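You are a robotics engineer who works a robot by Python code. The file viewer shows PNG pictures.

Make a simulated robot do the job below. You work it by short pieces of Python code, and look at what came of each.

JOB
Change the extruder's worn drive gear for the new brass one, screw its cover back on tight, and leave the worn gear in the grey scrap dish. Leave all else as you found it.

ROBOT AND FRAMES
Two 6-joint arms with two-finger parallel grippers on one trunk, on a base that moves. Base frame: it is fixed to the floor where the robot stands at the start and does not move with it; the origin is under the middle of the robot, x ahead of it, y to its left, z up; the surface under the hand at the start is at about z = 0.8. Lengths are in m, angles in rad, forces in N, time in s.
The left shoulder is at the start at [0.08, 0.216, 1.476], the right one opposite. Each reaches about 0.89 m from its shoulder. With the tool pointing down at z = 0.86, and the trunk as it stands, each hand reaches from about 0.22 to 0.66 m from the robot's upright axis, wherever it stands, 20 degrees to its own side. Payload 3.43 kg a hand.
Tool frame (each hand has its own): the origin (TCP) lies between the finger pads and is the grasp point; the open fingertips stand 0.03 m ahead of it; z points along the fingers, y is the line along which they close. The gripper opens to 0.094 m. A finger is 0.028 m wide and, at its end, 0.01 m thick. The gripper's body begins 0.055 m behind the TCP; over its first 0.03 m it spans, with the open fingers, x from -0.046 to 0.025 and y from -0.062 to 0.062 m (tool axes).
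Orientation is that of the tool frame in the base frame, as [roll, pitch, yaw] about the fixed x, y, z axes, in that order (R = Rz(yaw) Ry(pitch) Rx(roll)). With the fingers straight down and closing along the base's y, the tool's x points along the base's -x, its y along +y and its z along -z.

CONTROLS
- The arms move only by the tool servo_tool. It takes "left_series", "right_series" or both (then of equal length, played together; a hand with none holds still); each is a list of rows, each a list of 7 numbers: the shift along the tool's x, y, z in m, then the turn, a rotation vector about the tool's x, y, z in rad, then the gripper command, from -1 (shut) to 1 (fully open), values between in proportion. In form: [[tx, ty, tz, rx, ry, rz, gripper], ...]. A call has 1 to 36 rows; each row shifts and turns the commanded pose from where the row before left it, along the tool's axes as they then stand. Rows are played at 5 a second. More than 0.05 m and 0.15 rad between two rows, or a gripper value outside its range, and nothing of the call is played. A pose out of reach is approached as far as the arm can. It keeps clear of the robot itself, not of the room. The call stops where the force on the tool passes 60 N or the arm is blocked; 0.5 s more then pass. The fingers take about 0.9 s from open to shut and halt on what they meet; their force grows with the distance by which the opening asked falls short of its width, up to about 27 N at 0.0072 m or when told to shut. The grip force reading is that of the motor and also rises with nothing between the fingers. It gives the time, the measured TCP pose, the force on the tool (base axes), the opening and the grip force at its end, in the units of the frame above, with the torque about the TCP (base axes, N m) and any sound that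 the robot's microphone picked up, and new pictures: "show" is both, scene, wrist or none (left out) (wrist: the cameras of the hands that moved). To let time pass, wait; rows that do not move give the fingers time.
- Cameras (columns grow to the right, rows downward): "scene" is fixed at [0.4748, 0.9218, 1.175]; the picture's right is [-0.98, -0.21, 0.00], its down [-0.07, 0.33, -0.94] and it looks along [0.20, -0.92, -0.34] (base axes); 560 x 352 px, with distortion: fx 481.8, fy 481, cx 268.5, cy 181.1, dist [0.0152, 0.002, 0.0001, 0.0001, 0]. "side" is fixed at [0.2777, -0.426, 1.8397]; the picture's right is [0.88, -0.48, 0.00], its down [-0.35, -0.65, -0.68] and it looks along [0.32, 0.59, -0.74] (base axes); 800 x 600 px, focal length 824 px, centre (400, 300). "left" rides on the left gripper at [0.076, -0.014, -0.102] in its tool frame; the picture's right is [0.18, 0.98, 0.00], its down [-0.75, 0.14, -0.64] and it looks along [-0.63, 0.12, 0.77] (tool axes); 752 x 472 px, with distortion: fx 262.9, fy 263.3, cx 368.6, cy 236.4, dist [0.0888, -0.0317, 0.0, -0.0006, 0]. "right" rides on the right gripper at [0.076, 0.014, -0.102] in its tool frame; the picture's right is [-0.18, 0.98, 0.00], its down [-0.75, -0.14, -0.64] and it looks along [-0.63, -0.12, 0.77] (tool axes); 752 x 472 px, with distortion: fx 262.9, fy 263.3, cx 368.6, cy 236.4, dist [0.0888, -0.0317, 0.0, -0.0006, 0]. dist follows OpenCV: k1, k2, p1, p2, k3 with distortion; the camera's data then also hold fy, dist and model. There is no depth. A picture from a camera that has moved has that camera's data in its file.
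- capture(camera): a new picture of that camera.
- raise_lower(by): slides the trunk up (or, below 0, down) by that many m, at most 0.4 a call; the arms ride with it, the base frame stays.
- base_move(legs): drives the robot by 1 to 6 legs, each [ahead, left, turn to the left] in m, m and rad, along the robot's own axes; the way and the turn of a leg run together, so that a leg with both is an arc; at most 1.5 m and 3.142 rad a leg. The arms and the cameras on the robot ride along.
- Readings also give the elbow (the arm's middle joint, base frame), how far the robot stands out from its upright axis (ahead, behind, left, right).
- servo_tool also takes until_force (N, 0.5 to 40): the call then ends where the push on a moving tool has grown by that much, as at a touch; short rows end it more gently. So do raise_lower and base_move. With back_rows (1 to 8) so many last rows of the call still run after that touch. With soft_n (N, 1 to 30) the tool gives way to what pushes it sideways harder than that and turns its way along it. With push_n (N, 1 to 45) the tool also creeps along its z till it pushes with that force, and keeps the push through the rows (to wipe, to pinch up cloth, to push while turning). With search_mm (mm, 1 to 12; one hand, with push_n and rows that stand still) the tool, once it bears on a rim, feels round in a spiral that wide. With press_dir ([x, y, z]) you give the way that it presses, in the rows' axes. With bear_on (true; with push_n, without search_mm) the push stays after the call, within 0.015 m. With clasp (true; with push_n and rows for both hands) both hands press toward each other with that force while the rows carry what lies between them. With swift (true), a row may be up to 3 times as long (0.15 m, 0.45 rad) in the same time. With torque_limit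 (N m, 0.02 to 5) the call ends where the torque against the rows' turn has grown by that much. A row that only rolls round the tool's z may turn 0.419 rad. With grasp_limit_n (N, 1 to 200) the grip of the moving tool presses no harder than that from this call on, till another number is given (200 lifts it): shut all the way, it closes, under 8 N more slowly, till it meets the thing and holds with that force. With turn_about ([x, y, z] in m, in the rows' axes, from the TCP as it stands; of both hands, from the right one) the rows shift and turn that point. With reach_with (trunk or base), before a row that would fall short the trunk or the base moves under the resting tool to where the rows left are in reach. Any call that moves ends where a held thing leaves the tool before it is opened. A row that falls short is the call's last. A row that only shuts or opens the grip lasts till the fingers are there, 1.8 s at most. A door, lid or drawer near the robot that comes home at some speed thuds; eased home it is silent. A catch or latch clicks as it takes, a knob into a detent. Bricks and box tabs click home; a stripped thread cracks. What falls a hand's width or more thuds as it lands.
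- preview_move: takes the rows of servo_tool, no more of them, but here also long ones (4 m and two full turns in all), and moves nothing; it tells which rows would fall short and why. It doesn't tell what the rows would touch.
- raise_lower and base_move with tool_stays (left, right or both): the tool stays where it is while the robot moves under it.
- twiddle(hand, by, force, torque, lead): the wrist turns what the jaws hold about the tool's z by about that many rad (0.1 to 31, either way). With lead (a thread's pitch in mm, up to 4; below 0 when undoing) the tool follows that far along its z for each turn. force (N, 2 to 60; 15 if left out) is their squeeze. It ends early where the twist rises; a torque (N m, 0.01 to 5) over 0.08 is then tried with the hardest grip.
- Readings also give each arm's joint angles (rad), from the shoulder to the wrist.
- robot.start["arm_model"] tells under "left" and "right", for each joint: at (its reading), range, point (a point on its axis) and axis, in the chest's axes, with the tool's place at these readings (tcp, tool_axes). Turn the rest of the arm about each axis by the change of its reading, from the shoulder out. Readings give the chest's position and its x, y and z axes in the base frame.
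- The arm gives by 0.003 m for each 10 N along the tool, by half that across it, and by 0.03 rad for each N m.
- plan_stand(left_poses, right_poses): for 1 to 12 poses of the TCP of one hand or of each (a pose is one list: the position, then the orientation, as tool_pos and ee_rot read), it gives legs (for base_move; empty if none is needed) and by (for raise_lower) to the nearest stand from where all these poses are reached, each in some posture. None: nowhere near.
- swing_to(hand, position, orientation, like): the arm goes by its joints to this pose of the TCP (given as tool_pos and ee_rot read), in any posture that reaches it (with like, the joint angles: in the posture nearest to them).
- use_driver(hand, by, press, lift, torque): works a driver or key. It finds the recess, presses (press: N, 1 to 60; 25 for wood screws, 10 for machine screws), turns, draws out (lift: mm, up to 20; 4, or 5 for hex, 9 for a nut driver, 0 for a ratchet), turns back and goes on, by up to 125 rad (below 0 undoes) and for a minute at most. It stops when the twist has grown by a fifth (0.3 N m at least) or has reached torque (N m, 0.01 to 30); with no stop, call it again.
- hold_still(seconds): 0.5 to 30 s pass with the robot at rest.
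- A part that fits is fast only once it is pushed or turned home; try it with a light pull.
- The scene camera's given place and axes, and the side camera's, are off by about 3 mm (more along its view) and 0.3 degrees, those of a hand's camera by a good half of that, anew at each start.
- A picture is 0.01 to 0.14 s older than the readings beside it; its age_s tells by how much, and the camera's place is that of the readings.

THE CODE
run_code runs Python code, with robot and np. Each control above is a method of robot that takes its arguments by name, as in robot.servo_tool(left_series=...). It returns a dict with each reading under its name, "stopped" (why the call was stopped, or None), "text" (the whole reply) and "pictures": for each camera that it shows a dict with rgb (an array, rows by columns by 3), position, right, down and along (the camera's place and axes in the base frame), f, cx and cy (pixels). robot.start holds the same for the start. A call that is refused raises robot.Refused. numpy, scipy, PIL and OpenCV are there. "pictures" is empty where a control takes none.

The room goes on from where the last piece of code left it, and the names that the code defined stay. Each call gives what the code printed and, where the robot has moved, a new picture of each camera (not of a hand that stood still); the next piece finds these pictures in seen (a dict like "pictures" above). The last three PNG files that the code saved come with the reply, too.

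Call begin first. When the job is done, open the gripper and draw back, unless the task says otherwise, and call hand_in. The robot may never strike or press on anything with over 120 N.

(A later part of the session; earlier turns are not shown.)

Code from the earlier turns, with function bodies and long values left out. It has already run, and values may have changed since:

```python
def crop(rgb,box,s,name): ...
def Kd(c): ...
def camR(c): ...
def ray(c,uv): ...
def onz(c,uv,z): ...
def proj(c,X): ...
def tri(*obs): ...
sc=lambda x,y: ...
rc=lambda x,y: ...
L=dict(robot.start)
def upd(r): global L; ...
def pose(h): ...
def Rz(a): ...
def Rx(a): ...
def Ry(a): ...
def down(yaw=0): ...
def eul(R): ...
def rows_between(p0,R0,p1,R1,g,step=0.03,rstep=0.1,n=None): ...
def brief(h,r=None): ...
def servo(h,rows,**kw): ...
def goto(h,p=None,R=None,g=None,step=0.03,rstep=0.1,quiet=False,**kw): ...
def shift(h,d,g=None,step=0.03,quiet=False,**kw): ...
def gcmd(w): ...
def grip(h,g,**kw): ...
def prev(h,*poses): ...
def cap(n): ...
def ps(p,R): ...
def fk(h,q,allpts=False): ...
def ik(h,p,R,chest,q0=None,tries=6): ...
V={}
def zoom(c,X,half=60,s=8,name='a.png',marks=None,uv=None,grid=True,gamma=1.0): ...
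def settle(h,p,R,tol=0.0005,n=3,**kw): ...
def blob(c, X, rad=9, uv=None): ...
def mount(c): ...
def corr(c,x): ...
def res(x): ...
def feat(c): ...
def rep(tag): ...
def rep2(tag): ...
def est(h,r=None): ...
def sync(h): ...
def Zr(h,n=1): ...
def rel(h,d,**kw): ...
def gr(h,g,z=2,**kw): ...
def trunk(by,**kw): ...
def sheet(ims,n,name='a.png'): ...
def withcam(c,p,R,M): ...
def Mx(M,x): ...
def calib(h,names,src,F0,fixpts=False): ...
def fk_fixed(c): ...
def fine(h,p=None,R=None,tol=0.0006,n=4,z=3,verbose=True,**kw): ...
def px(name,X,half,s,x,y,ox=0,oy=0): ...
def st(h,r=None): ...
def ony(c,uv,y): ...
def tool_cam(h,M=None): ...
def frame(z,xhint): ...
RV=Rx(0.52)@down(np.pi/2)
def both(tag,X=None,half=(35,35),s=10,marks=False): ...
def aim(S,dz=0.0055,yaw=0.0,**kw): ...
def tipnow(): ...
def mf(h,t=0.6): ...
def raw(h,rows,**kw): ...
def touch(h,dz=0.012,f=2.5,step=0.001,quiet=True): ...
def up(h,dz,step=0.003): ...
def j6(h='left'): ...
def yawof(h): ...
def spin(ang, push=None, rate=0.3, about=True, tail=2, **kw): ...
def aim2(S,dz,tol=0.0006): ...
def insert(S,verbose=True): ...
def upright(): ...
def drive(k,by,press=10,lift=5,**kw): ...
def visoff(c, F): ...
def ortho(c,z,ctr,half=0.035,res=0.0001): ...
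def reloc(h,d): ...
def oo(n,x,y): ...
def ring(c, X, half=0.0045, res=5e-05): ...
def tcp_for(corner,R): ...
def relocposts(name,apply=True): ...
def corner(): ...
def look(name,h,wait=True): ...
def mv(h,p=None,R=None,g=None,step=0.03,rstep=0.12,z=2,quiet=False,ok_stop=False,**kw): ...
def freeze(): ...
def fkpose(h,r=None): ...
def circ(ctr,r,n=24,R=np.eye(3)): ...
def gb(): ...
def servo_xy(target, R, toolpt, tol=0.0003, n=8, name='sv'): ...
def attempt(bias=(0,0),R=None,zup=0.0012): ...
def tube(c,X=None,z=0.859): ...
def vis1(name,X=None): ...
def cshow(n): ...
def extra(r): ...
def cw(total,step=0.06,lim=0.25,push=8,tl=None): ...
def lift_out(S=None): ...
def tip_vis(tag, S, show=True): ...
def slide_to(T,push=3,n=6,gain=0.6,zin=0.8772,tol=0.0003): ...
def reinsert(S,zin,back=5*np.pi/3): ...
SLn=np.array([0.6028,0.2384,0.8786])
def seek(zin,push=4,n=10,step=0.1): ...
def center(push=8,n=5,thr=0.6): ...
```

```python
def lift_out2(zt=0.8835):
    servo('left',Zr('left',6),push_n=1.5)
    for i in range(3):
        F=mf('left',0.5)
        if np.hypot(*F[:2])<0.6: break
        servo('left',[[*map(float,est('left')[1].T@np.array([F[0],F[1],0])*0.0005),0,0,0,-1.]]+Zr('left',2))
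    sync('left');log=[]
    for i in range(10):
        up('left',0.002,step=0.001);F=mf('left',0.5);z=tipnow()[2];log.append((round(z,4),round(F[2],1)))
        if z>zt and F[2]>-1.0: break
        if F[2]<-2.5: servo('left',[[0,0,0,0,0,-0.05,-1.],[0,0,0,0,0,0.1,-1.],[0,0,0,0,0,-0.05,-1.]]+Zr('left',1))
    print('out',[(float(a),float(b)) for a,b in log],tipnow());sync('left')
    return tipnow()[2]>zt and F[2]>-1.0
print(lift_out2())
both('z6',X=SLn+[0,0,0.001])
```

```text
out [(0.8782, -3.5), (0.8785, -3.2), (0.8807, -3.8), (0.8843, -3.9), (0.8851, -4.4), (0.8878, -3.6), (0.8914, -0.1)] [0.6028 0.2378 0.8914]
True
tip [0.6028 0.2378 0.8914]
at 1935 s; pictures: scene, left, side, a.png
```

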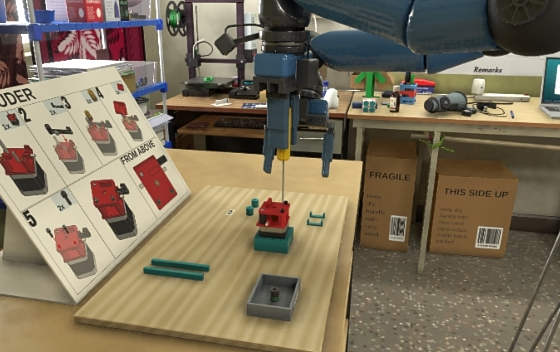

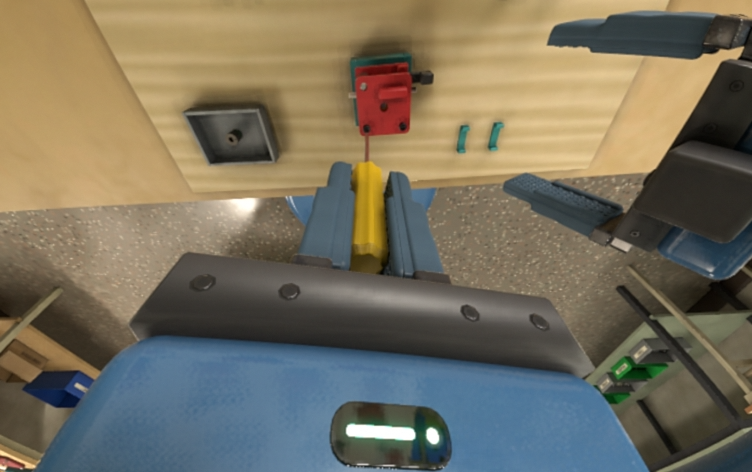

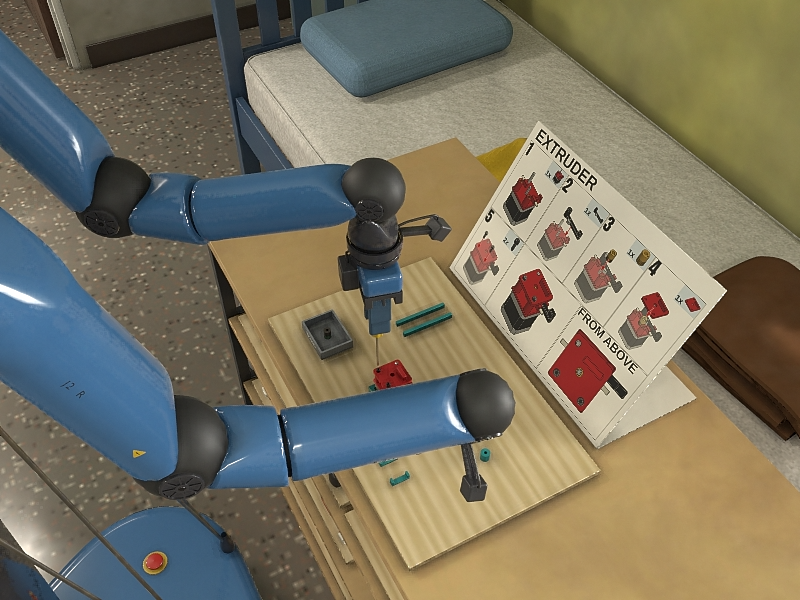

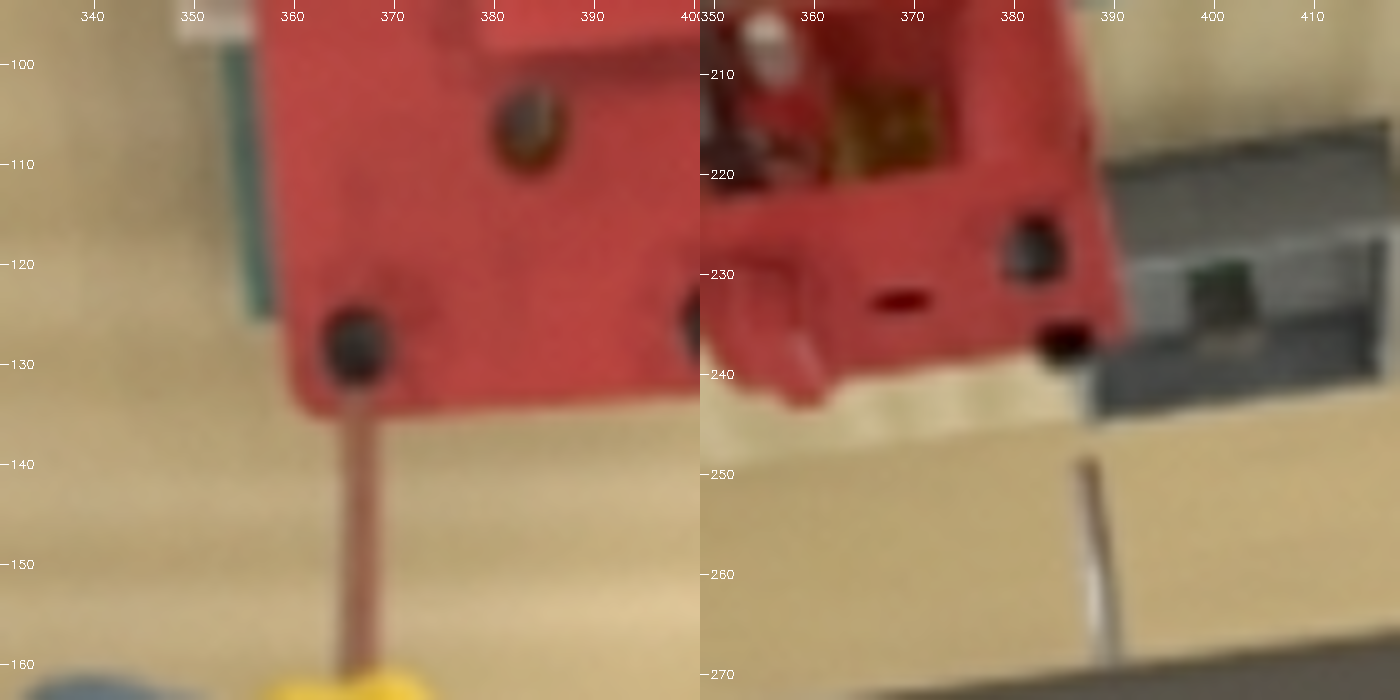

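```python
print(RV, est('right'))
spin(-5*np.pi/3);upd(robot.hold_still(seconds=0.6))
aim2(SLn,0.004,tol=0.0005);print(j6(),tipnow())
a,b=both('z7',X=SLn+[0,0,0.001])
sheet([zoom(V[k],None,(70,50),6,None,uv=(375,205),gamma=0.8) for k in ['z0r','z7r']]+[zoom(V[k],None,(70,50),6,None,uv=(366,100),gamma=0.8) for k in ['z0l','z7l']],2)
```

```text
[[-0.     -1.      0.    ]
 [-0.8678  0.      0.4969]
 [-0.4969  0.     -0.8678]] (array([0.6027, 0.0936, 0.9227]), array([[-0.0009, -1.    , -0.0028],
       [-0.8672, -0.0006,  0.4979],
       [-0.4979,  0.0029, -0.8672]]))
2.428 [0.6026 0.2383 0.8823]
tip [0.6024 0.2383 0.8824]
at 1941 s; pictures: scene, left, side, a.png
```

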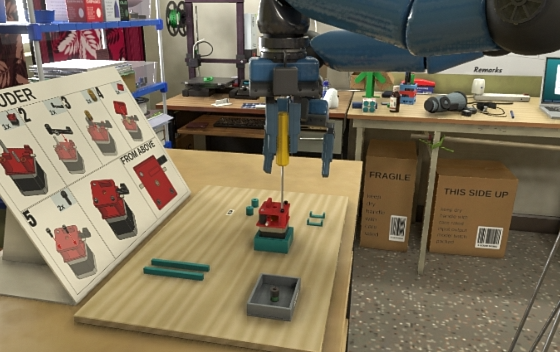

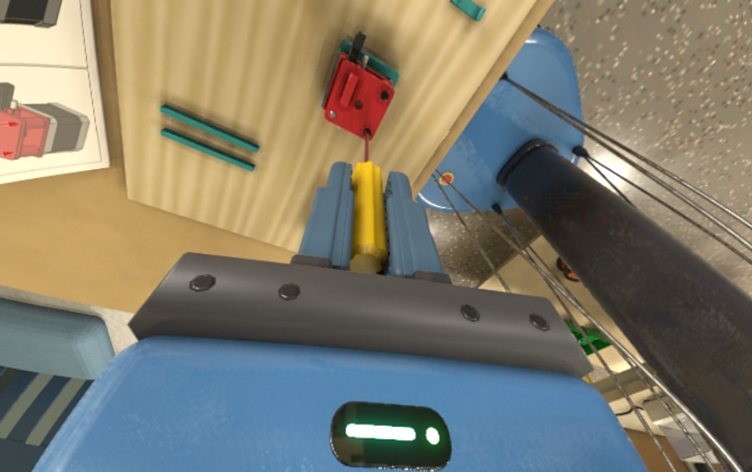

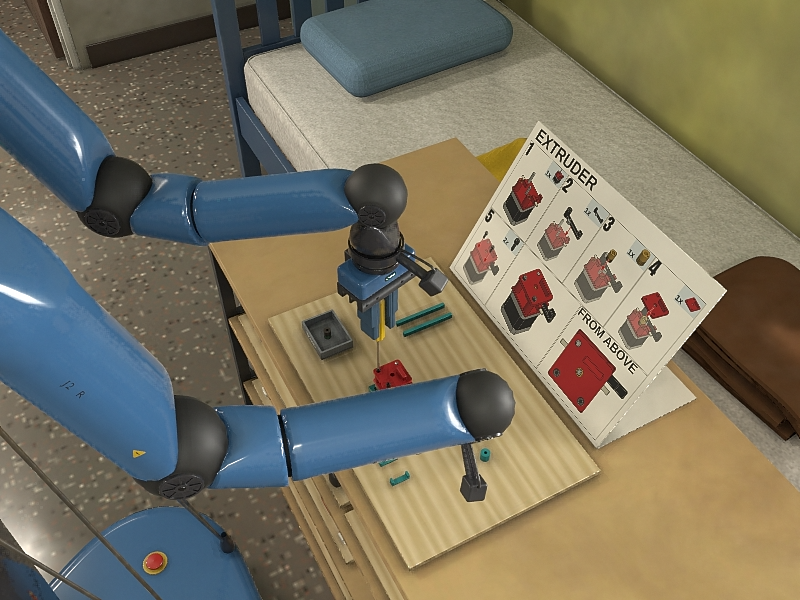

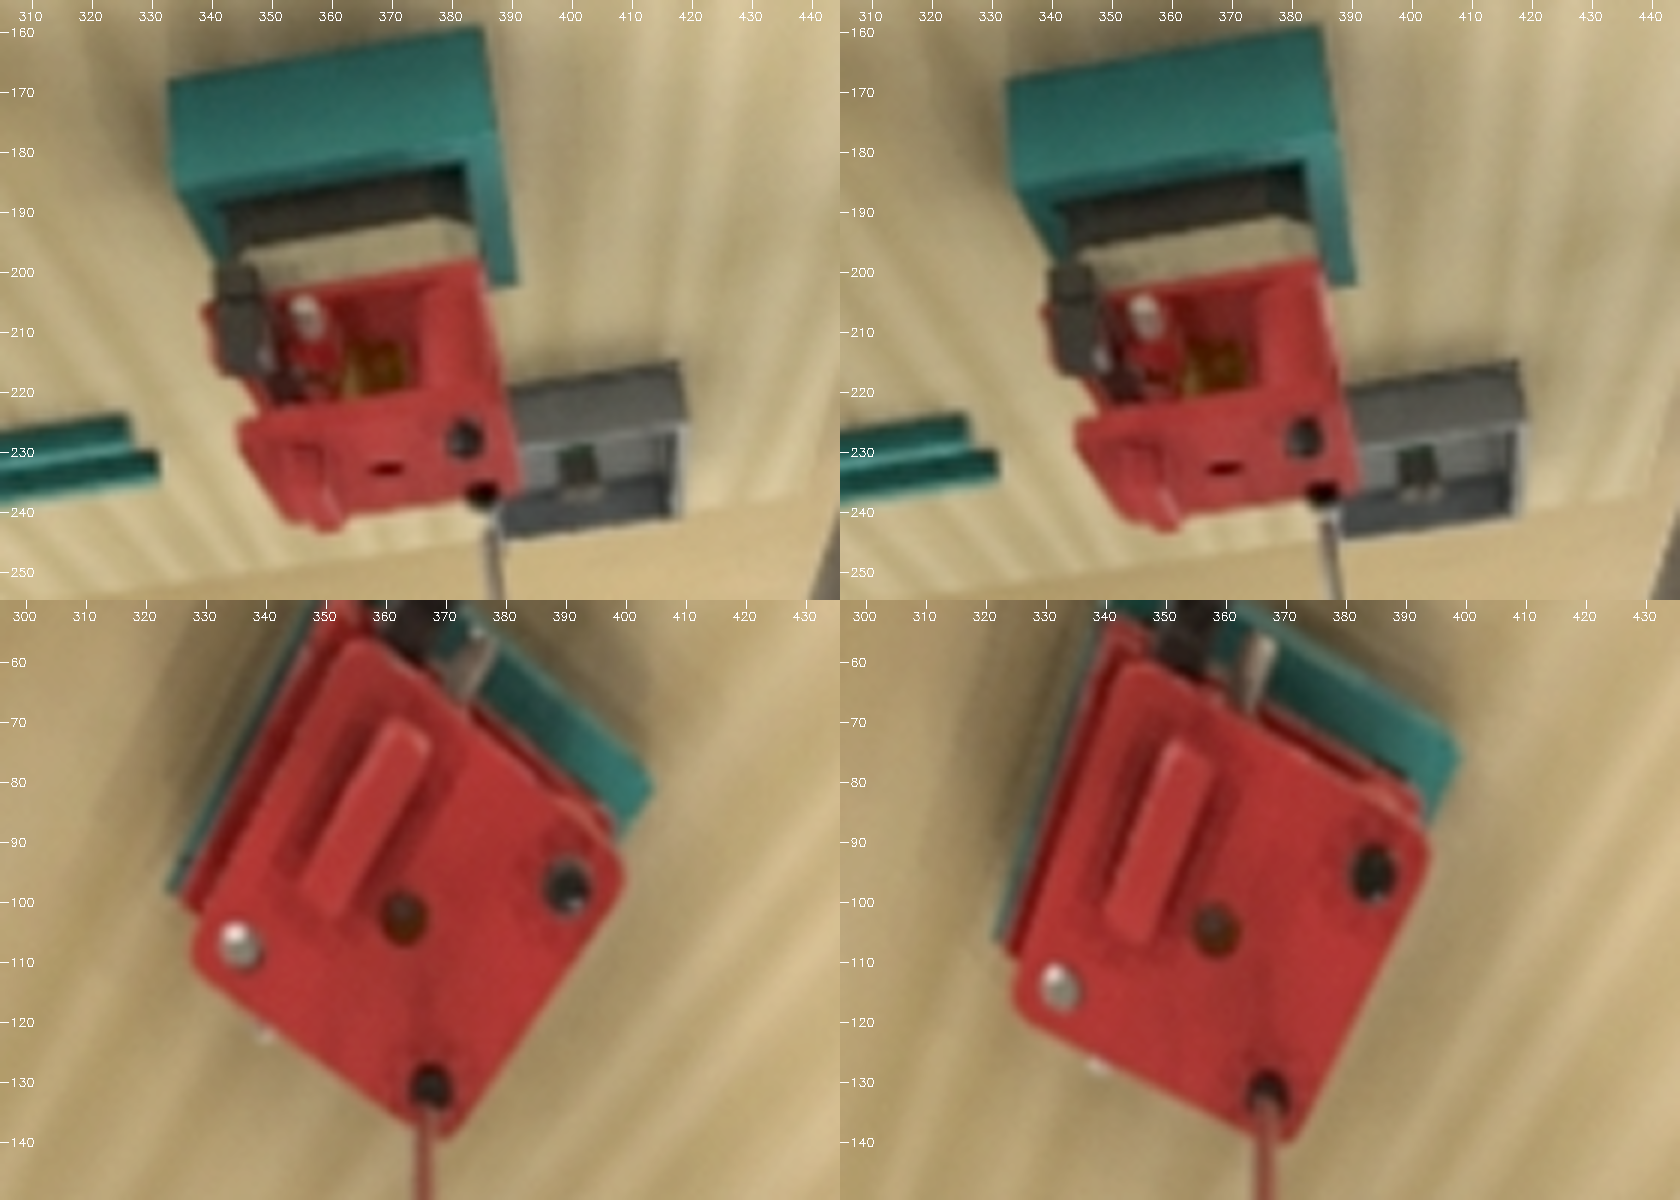

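```python
def cw2(total,step=0.15,lim=0.2,push=8,k=0.00025,show=3):
    n=int(round(abs(total)/step));sg=np.sign(total);F=np.zeros(3);zs=[];Ts=[]
    for i in range(n):
        d=est('left')[1].T@np.array([F[0],F[1],0])*k if np.hypot(*F[:2])>0.8 else np.zeros(3)
        r=servo('left',[[*map(float,d/2),0,0,float(sg*step/2),-1.]]*2+Zr('left',3),push_n=push)
        F=np.array(L['left_mean force']);T=np.array(L['left_torque']);t=tipnow();zs.append(t[2]);Ts.append(T[2])
        end=abs(T[2])>lim or r['stopped'] or extra(r) or j6()*sg<-2.8
        if i%show==0 or end or abs(T[2])>0.08: print('j6 %.3f'%j6(),t,'F',F,'T',L['left_torque'],L['left_opening'],r['stopped'] or '',extra(r) or '')
        if end: break
    sync('left');print('mean z %.4f mean Tz %.3f'%(np.mean(zs),np.mean(Ts)));return abs(T[2])>lim
r=touch('left',0.010,f=2.5);print('touch',tipnow(),bool(r['stopped']),L['left_wrist_force'])
servo('left',Zr('left',6),push_n=4);print(tipnow(),L['left_mean force'])
ok=slide_to(SLn,zin=0.8772);print(ok,tipnow())
both('z8',X=SLn+[0,0,0.001])
```

```text
touch [0.6028 0.2381 0.8797] True [0.2, -0.3, 1.4]
[0.6027 0.238  0.8791] [-0.42, 0.65, 2.95]
[0.6027 0.238  0.8791] [0.0, 0.8, 2.4] [0.1, 0.05, -0.01]  
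[0.6033 0.238  0.8795] [-0.6, 0.8, 3.6] [0.04, 0.13, -0.05]  
[0.6025 0.238  0.8792] [-0.5, 0.7, 3.0] [0.06, 0.1, 0.02]  
[0.6027 0.238  0.8791] [-0.8, 0.5, 2.6] [0.02, 0.05, -0.02]  
[0.6034 0.2391 0.8791] [-0.6, 0.5, 3.0] [-0.02, 0.11, 0.01]  
[0.6029 0.2383 0.8791] [-1.7, 0.4, 2.8] [0.01, 0.04, 0.02]  
False [0.6029 0.2383 0.8791]
tip [0.6032 0.2389 0.8791]
at 1951 s; pictures: scene, left, side, a.png
```

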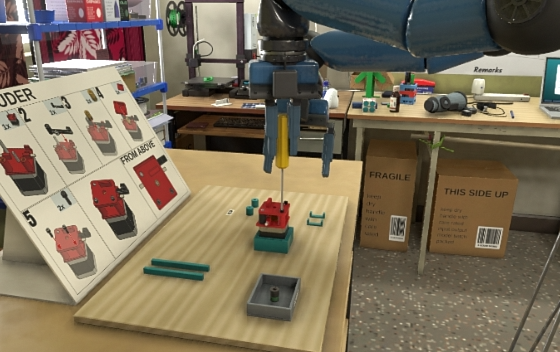

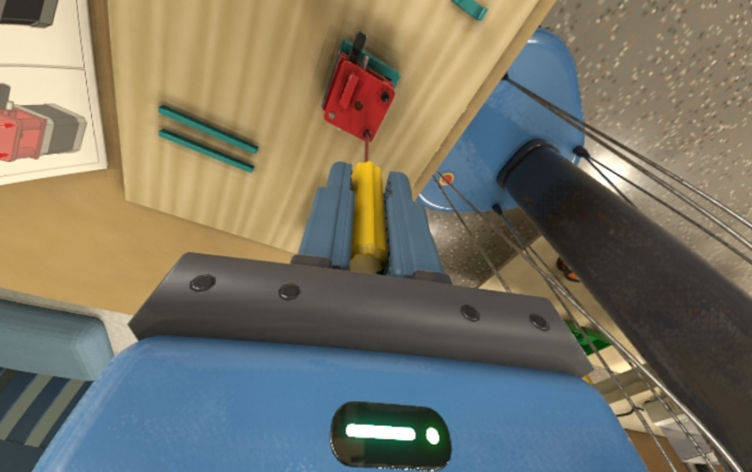

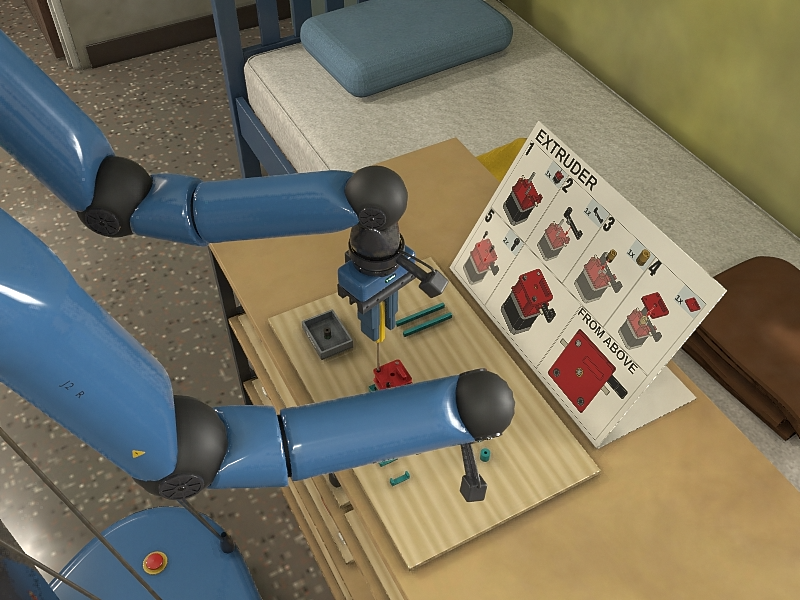

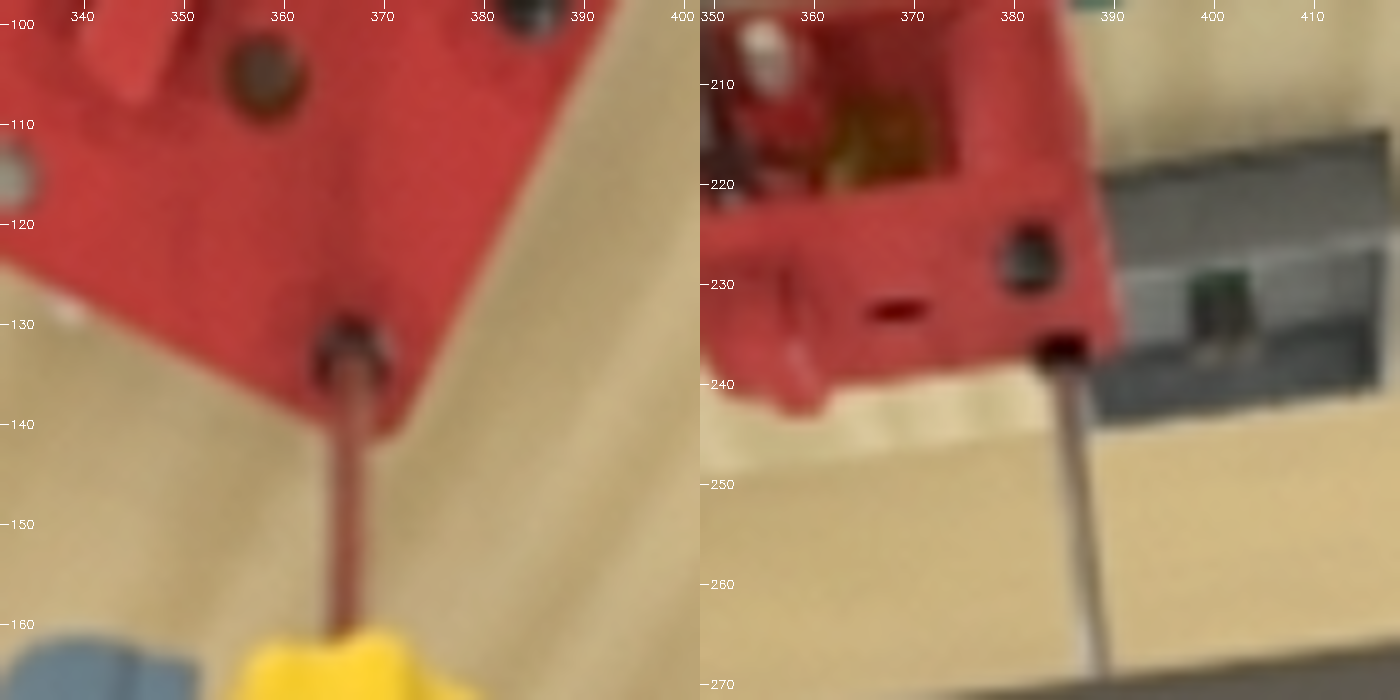

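```python
ok=seek(0.8775,push=4,n=4,step=-0.05)
if not ok: ok=seek(0.8775,push=4,n=14,step=0.08)
servo('left',Zr('left',8),push_n=8);print(ok,tipnow(),L['left_mean force'])
```

```text
j6 2.475 [0.6023 0.2387 0.8785] [0.0, 1.1, 3.8] [0.04, 0.06, 0.01]  
j6 2.531 [0.6021 0.2384 0.8786] [0.8, 0.3, 4.3] [0.0, 0.03, 0.01]  
j6 2.585 [0.6024 0.2389 0.8788] [0.5, -0.4, 3.0] [0.04, 0.05, 0.0]  
j6 2.630 [0.603  0.2382 0.8795] [0.1, -0.3, 3.1] [-0.03, -0.04, 0.03]  
j6 2.553 [0.6025 0.2385 0.8788] [-0.2, -0.3, 2.8] [0.0, 0.05, 0.02]  
j6 2.471 [0.6023 0.2387 0.8785] [0.1, 0.1, 3.5] [0.01, 0.04, 0.0]  
j6 2.393 [0.6024 0.2387 0.8785] [-0.2, 0.6, 3.7] [0.04, -0.01, 0.0]  
j6 2.314 [0.6024 0.2386 0.8779] [-0.7, 0.3, 2.9] [-0.04, 0.01, 0.02]  
j6 2.231 [0.6025 0.2386 0.8779] [-0.9, 0.3, 3.6] [0.01, 0.02, 0.03]  
j6 2.152 [0.602  0.239  0.8772] [0.3, -0.1, 3.3] [0.0, 0.02, 0.03]  
True [0.6029 0.239  0.8775] [-0.65, 0.53, 7.16]
at 1963 s; pictures: scene, left, side
```

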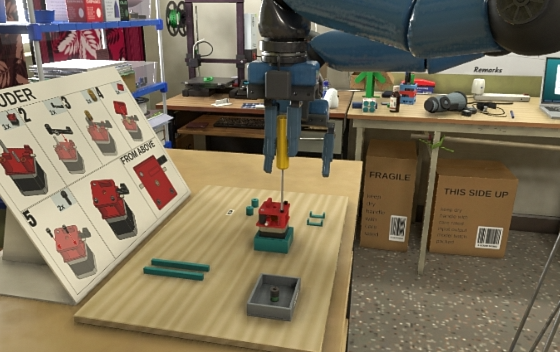

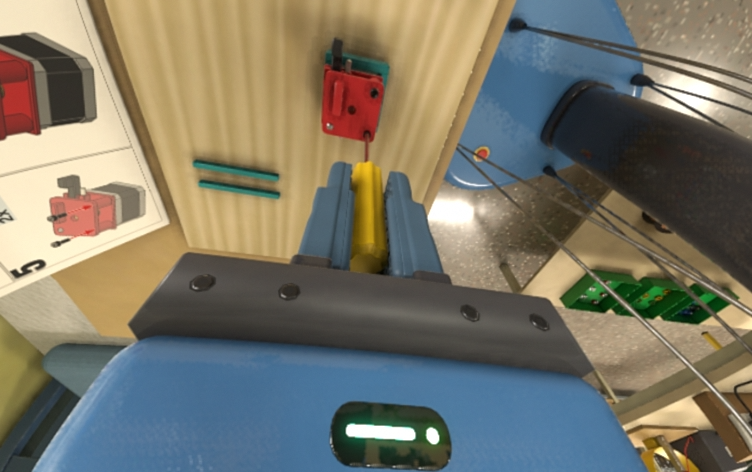

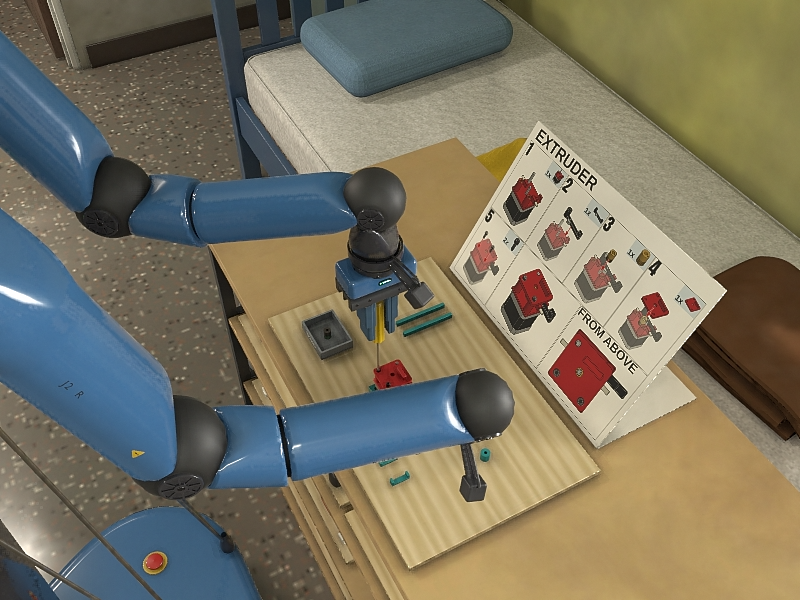

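```python
t=cw2(5.0,push=10);print(t)
```

```text
j6 2.004 [0.6026 0.2388 0.8773] F [-0.55  0.9   9.1 ] T [0.05, 0.12, 0.02] 0.019  
j6 1.553 [0.6026 0.2385 0.878 ] F [-1.01  0.87  9.23] T [0.08, 0.1, -0.03] 0.019  
j6 1.105 [0.6024 0.2384 0.8779] F [-0.71  0.27  9.53] T [0.09, 0.04, -0.01] 0.019  
j6 0.651 [0.6012 0.239  0.8772] F [-1.04  0.89  9.38] T [0.09, 0.13, 0.0] 0.019  
j6 0.204 [0.6011 0.2393 0.8769] F [0.37 0.93 9.54] T [0.15, 0.02, 0.05] 0.019  
j6 -0.246 [0.6031 0.2393 0.8783] F [0.57 0.03 9.11] T [0.03, 0.02, 0.01] 0.019  
j6 -0.703 [0.603  0.2394 0.8782] F [0.58 0.11 9.48] T [0.01, 0.0, 0.04] 0.019  
j6 -1.154 [0.603  0.2398 0.8778] F [0.53 0.4  9.29] T [0.14, -0.06, -0.01] 0.019  
j6 -1.602 [0.6029 0.24   0.8776] F [ 0.64 -0.39  9.88] T [0.01, -0.04, -0.01] 0.019  
j6 -2.054 [0.6032 0.2391 0.8782] F [0.6  0.04 9.43] T [-0.12, -0.12, 0.03] 0.019  
j6 -2.508 [0.6026 0.2396 0.8776] F [ 0.21 -1.34  9.13] T [-0.1, 0.0, 0.0] 0.019  
mean z 0.8778 mean Tz 0.010
False
at 2003 s; pictures: scene, left, side
```

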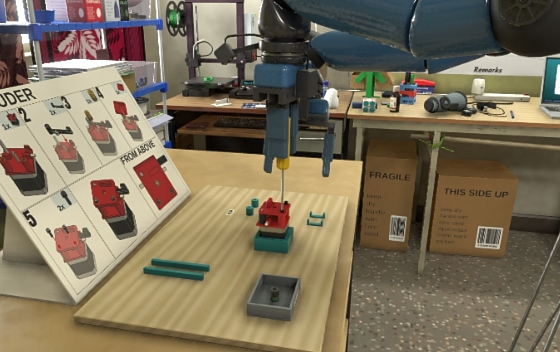

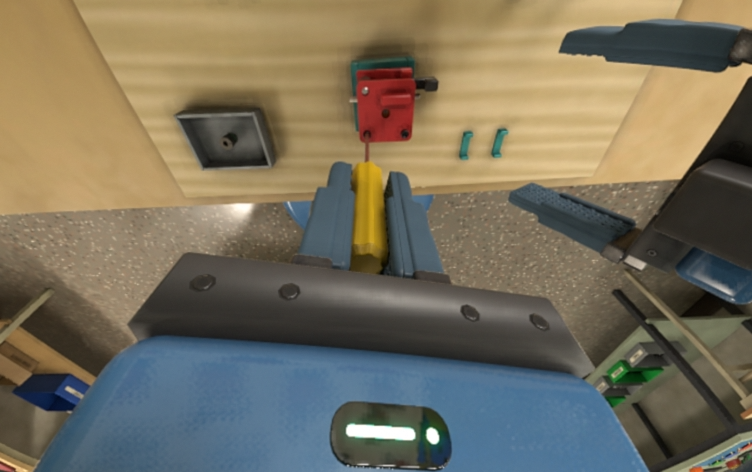

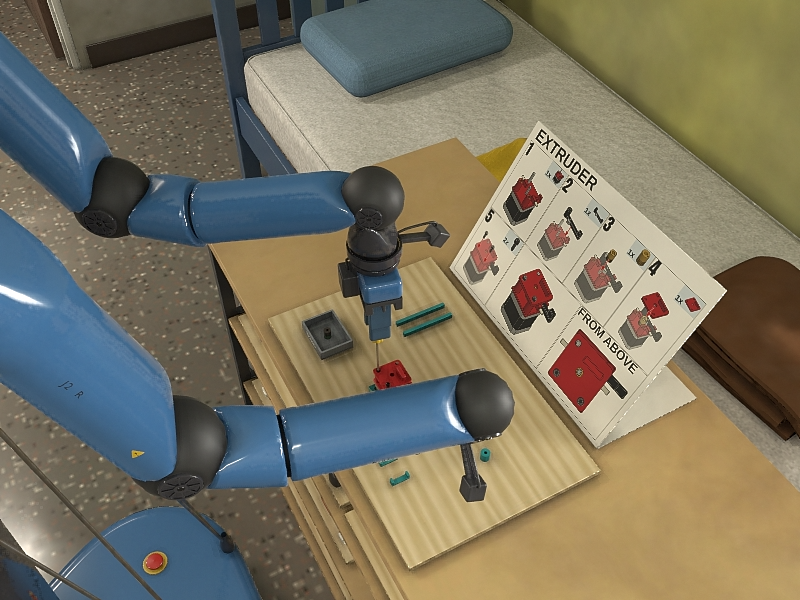

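```python
def lift_out3(zt=0.8830,back=0.07,fmax=2.5):
    servo('left',[[0,0,0,0,0,-back/2,-1.]]*2+Zr('left',6),push_n=1.5)
    for i in range(4):
        F=mf('left',0.6)
        if np.hypot(*F[:2])<0.5: break
        servo('left',[[*map(float,est('left')[1].T@np.array([F[0],F[1],0])*0.0004),0,0,0,-1.]]+Zr('left',2))
    sync('left');log=[];ok=False
    for i in range(12):
        servo('left',[[0,0,-0.001,0,0,0,-1.]]+Zr('left',2));F=mf('left',0.5);z=tipnow()[2];log.append((round(float(z),4),round(float(F[2]),1)))
        if z>zt and F[2]>-1.0: ok=True;break
        if F[2]<-fmax: break
    print('out',ok,log,tipnow());sync('left');return ok
a0,b0=both('w0',X=SLn+[0,0,0.001])
ok=lift_out3()
a1,b1=both('w1',X=SLn+[0,0,0.001])
sheet([zoom(V[k],None,(70,50),6,None,uv=(375,205),gamma=0.8) for k in ['w0r','w1r']],2)
```

```text
tip [0.6031 0.2393 0.8778]
out False [(0.8778, 1.0), (0.8782, -3.0)] [0.6033 0.2395 0.8782]
tip [0.6033 0.2396 0.8782]
at 2013 s; pictures: scene, left, side, a.png
```

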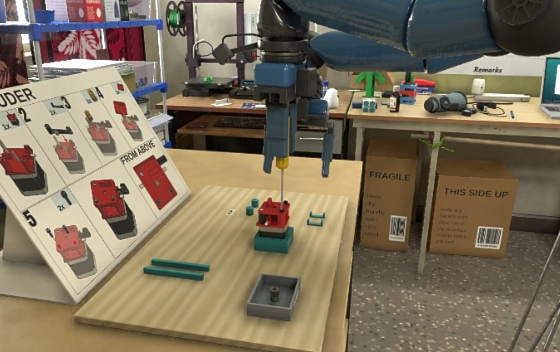

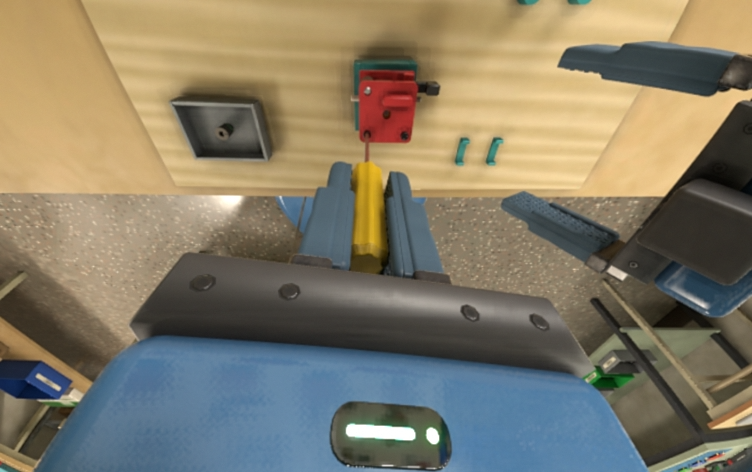

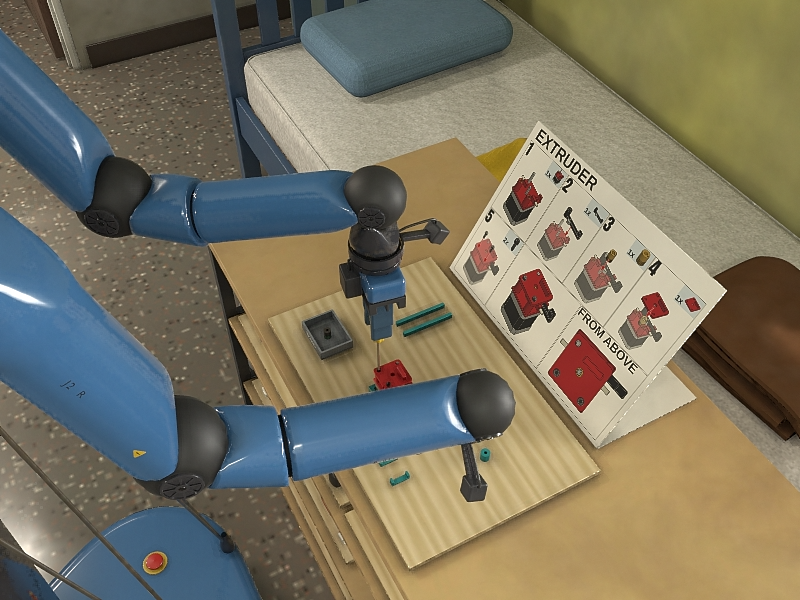

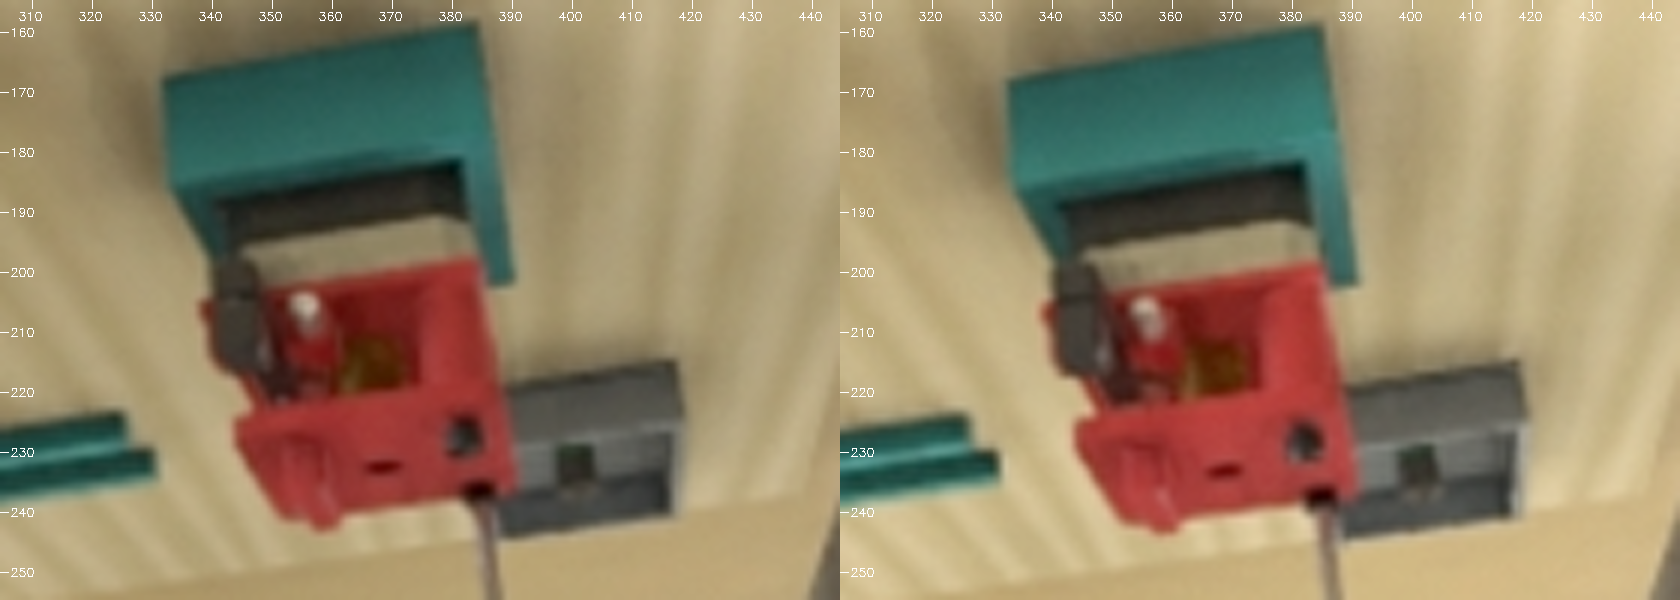

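```python
for i in range(3):
    servo('left',[[0,0,-0.001,0,0,0,-1.]]+Zr('left',2));F=mf('left',0.5);print(tipnow(),F,L['left_torque'])
    if F[2]<-8: break
a1,b1=both('w2',X=SLn+[0,0,0.001])
sheet([zoom(V[k],None,(70,50),6,None,uv=(375,205),gamma=0.8) for k in ['w0r','w2r']],2)
```

```text
[0.6038 0.2392 0.8792] [ 0.52 -0.55 -3.57] [-0.09, -0.01, 0.02]
[0.6041 0.2379 0.8803] [ 0.68 -0.78 -3.91] [-0.08, -0.09, 0.0]
[0.6041 0.2391 0.8803] [ 0.84 -0.89 -3.62] [-0.1, -0.1, 0.03]
tip [0.6039 0.2398 0.8803]
at 2018 s; pictures: scene, side, a.png
```

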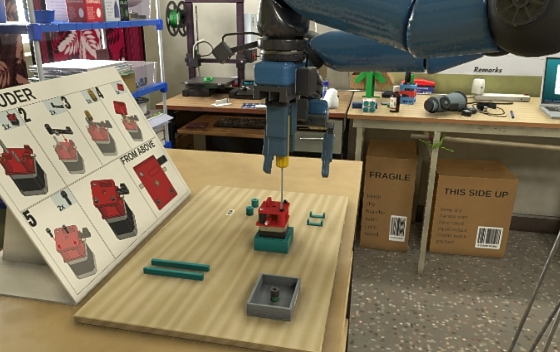

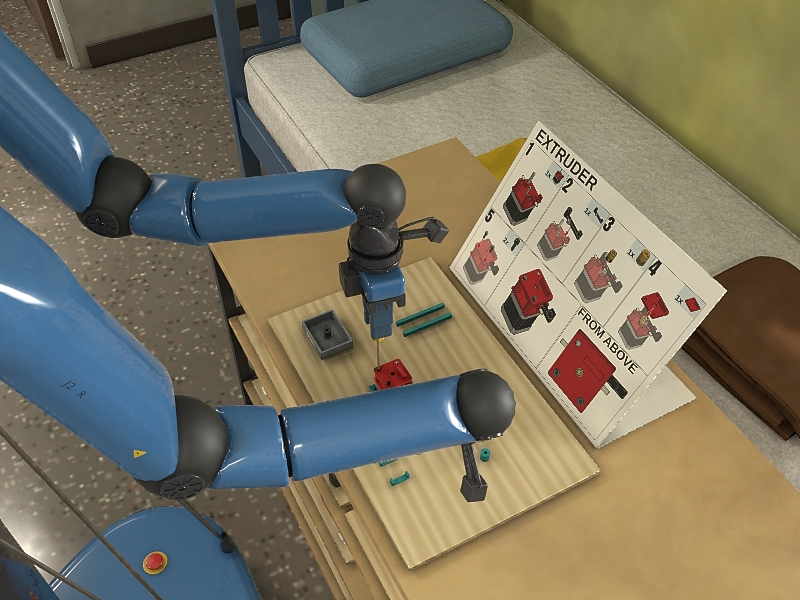

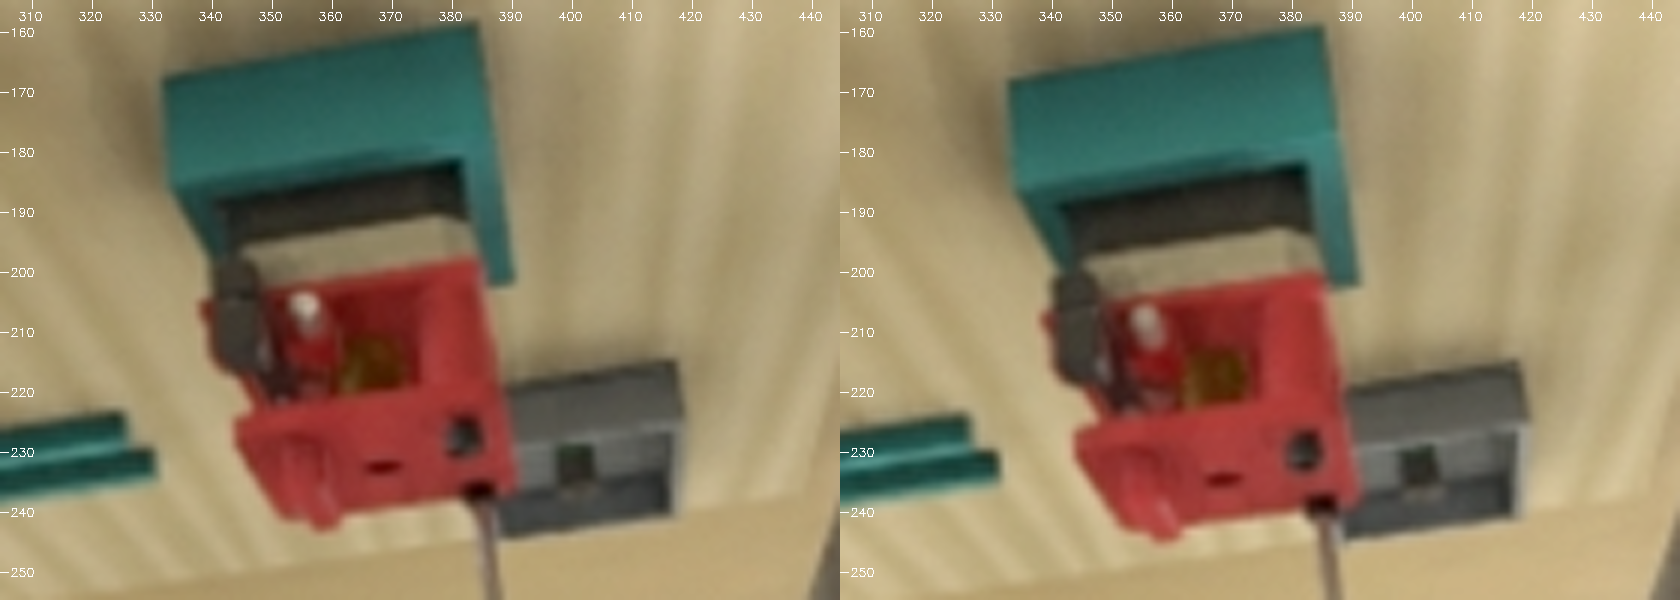

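```python
r=servo('left',Zr('left',12),push_n=4);sync('left');print(tipnow(),L['left_mean force'])
print(proj(V['z6r'],[0.6028,0.2378,0.8914]),proj(V['z7r'],[0.6024,0.2383,0.8824]),proj(V['z0r'],[0.6029,0.2399,0.882]))
sheet([zoom(V[k],None,(12,16),16,None,uv=(386,243),gamma=0.8) for k in ['y0r','z0r','z6r','z7r']]+[zoom(V[k],None,(24,32),8,None,uv=(366,150),gamma=0.8) for k in ['y0l','z0l','z6l','z7l']]+[zoom(V[k],None,(24,16),8,None,uv=(366,265),gamma=0.8) for k in ['y0l','z0l','z6l','z7l']],4)
```

```text
[0.6022 0.2401 0.8777] [-0.51, 0.31, 3.1]
[385.6148 248.6064] [384.945  240.5281] [384.9037 241.9625]
at 2020 s; pictures: scene, side, a.png
```

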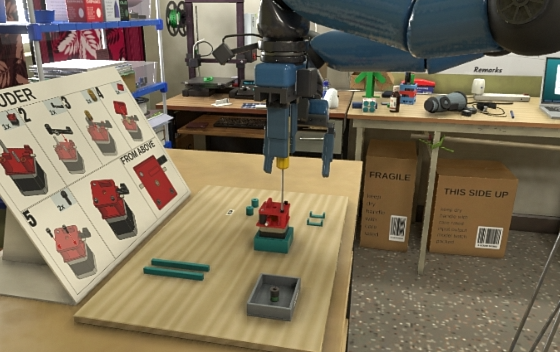

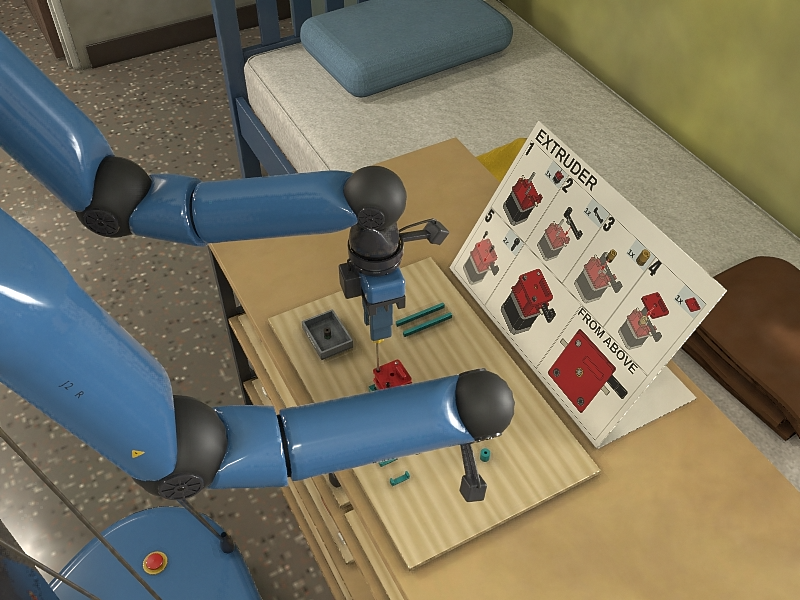

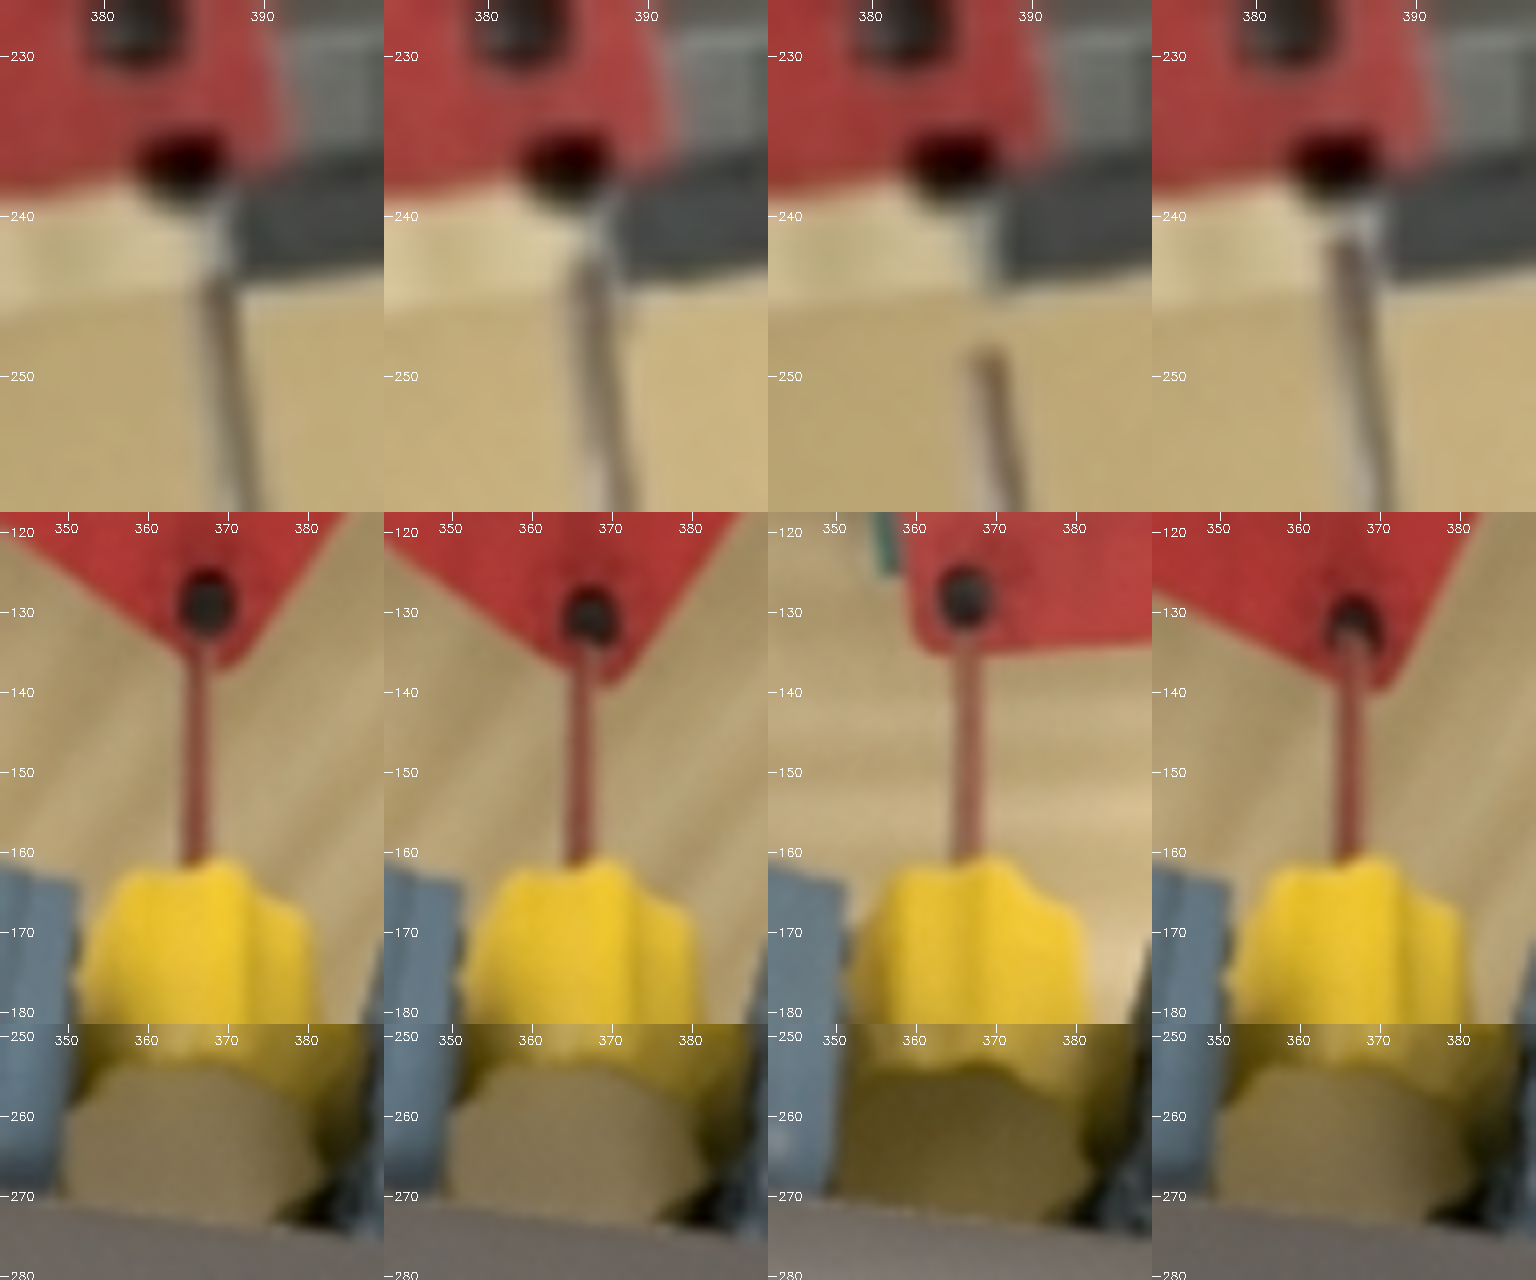

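```python
print(list(V.keys()))
sheet([zoom(V[k],np.array([0.62,0.222,0.878]),(50,50),7,None,gamma=0.8) for k in ['z6l','z7l']],2)
```

```text
['e1', 'r1', 'r2', 'r3', 'r4', 'r5', 'r6', 'r7', 'r8', 'r9', 'R1', 'R2', 'R3', 'R4', 'R5', 'R6', 'R7', 'R8', 'R9', 'R10', 'R11', 'R12', 'd1', 'g1', 'g2', 'g3', 'g4', 'g5', 'L1', 'L2', 'L3', 'L4', 'L5', 'L6', 'L7', 'L8', 'L9', 'L10', 'L11', 'L12', 'd2', 'd3', 'd4', 'd5', 'd6', 'h1', 'h2', 'h3', 'h4', 'h5', 'h6', 'h7', 'ro0', 'ro1', 'ro2', 'ro3', 'ro4', 's0l', 's0r', 's1l', 's1r', 's2l', 's2r', 's3l', 's3r', 's4l', 's4r', 's5l', 's5r', 's6l', 's6r', 's7l', 's7r', 't0l', 't0r', 't1l', 't1r', 't2l', 't2r', 's8l', 's8r', 's9l', 's9r', 's10l', 's10r', 'u', 's11l', 's11r', 'v1', 'c1', 'c2', 'c3', 'rl1', 'rl2', 'rl3', 'k1', 'k2', 'kref', 'k3', 'kl0', 'kl1', 'kl2', 'kl3', 'kr1', 'kr2', 'kr3', 'kr4', 'kr5', 'o0', 'o1', 'o2', 'o3', 'o4', 'o5', 'w1', 'w2', 'w3', 'w4', 'w5', 'w6', 'dd', 'dd2', 'sh0', 'sh1', 'sh2', 'sh3', 'sh4', 'sh5', 'n0', 'n1', 'n2', 'n3', 'n4', 'n5', 'n6', 'n7', 'i0', 'i1', 'sv', 'i2', 'i3', 'i4', 'ia', 'j1', 'j2', 'j3', 'cv1', 'cv2', 'cv3', 'p0', 'p0b', 'p1', 'p2', 'q0', 'v2', 'x0l', 'x0r', 'x1l', 'x1r', 'x2l', 'x2r', 'y0l', 'y0r', 'z0l', 'z0r', 'z1l', 'z1r', 'z2l', 'z2r', 'z3l', 'z3r', 'z4l', 'z4r', 'z5l', 'z5r', 'z6l', 'z6r', 'z7l', 'z7r', 'z8l', 'z8r', 'w0l', 'w0r', 'w1l', 'w1r', 'w2l', 'w2r']
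at 2020 s; pictures: a.png
```

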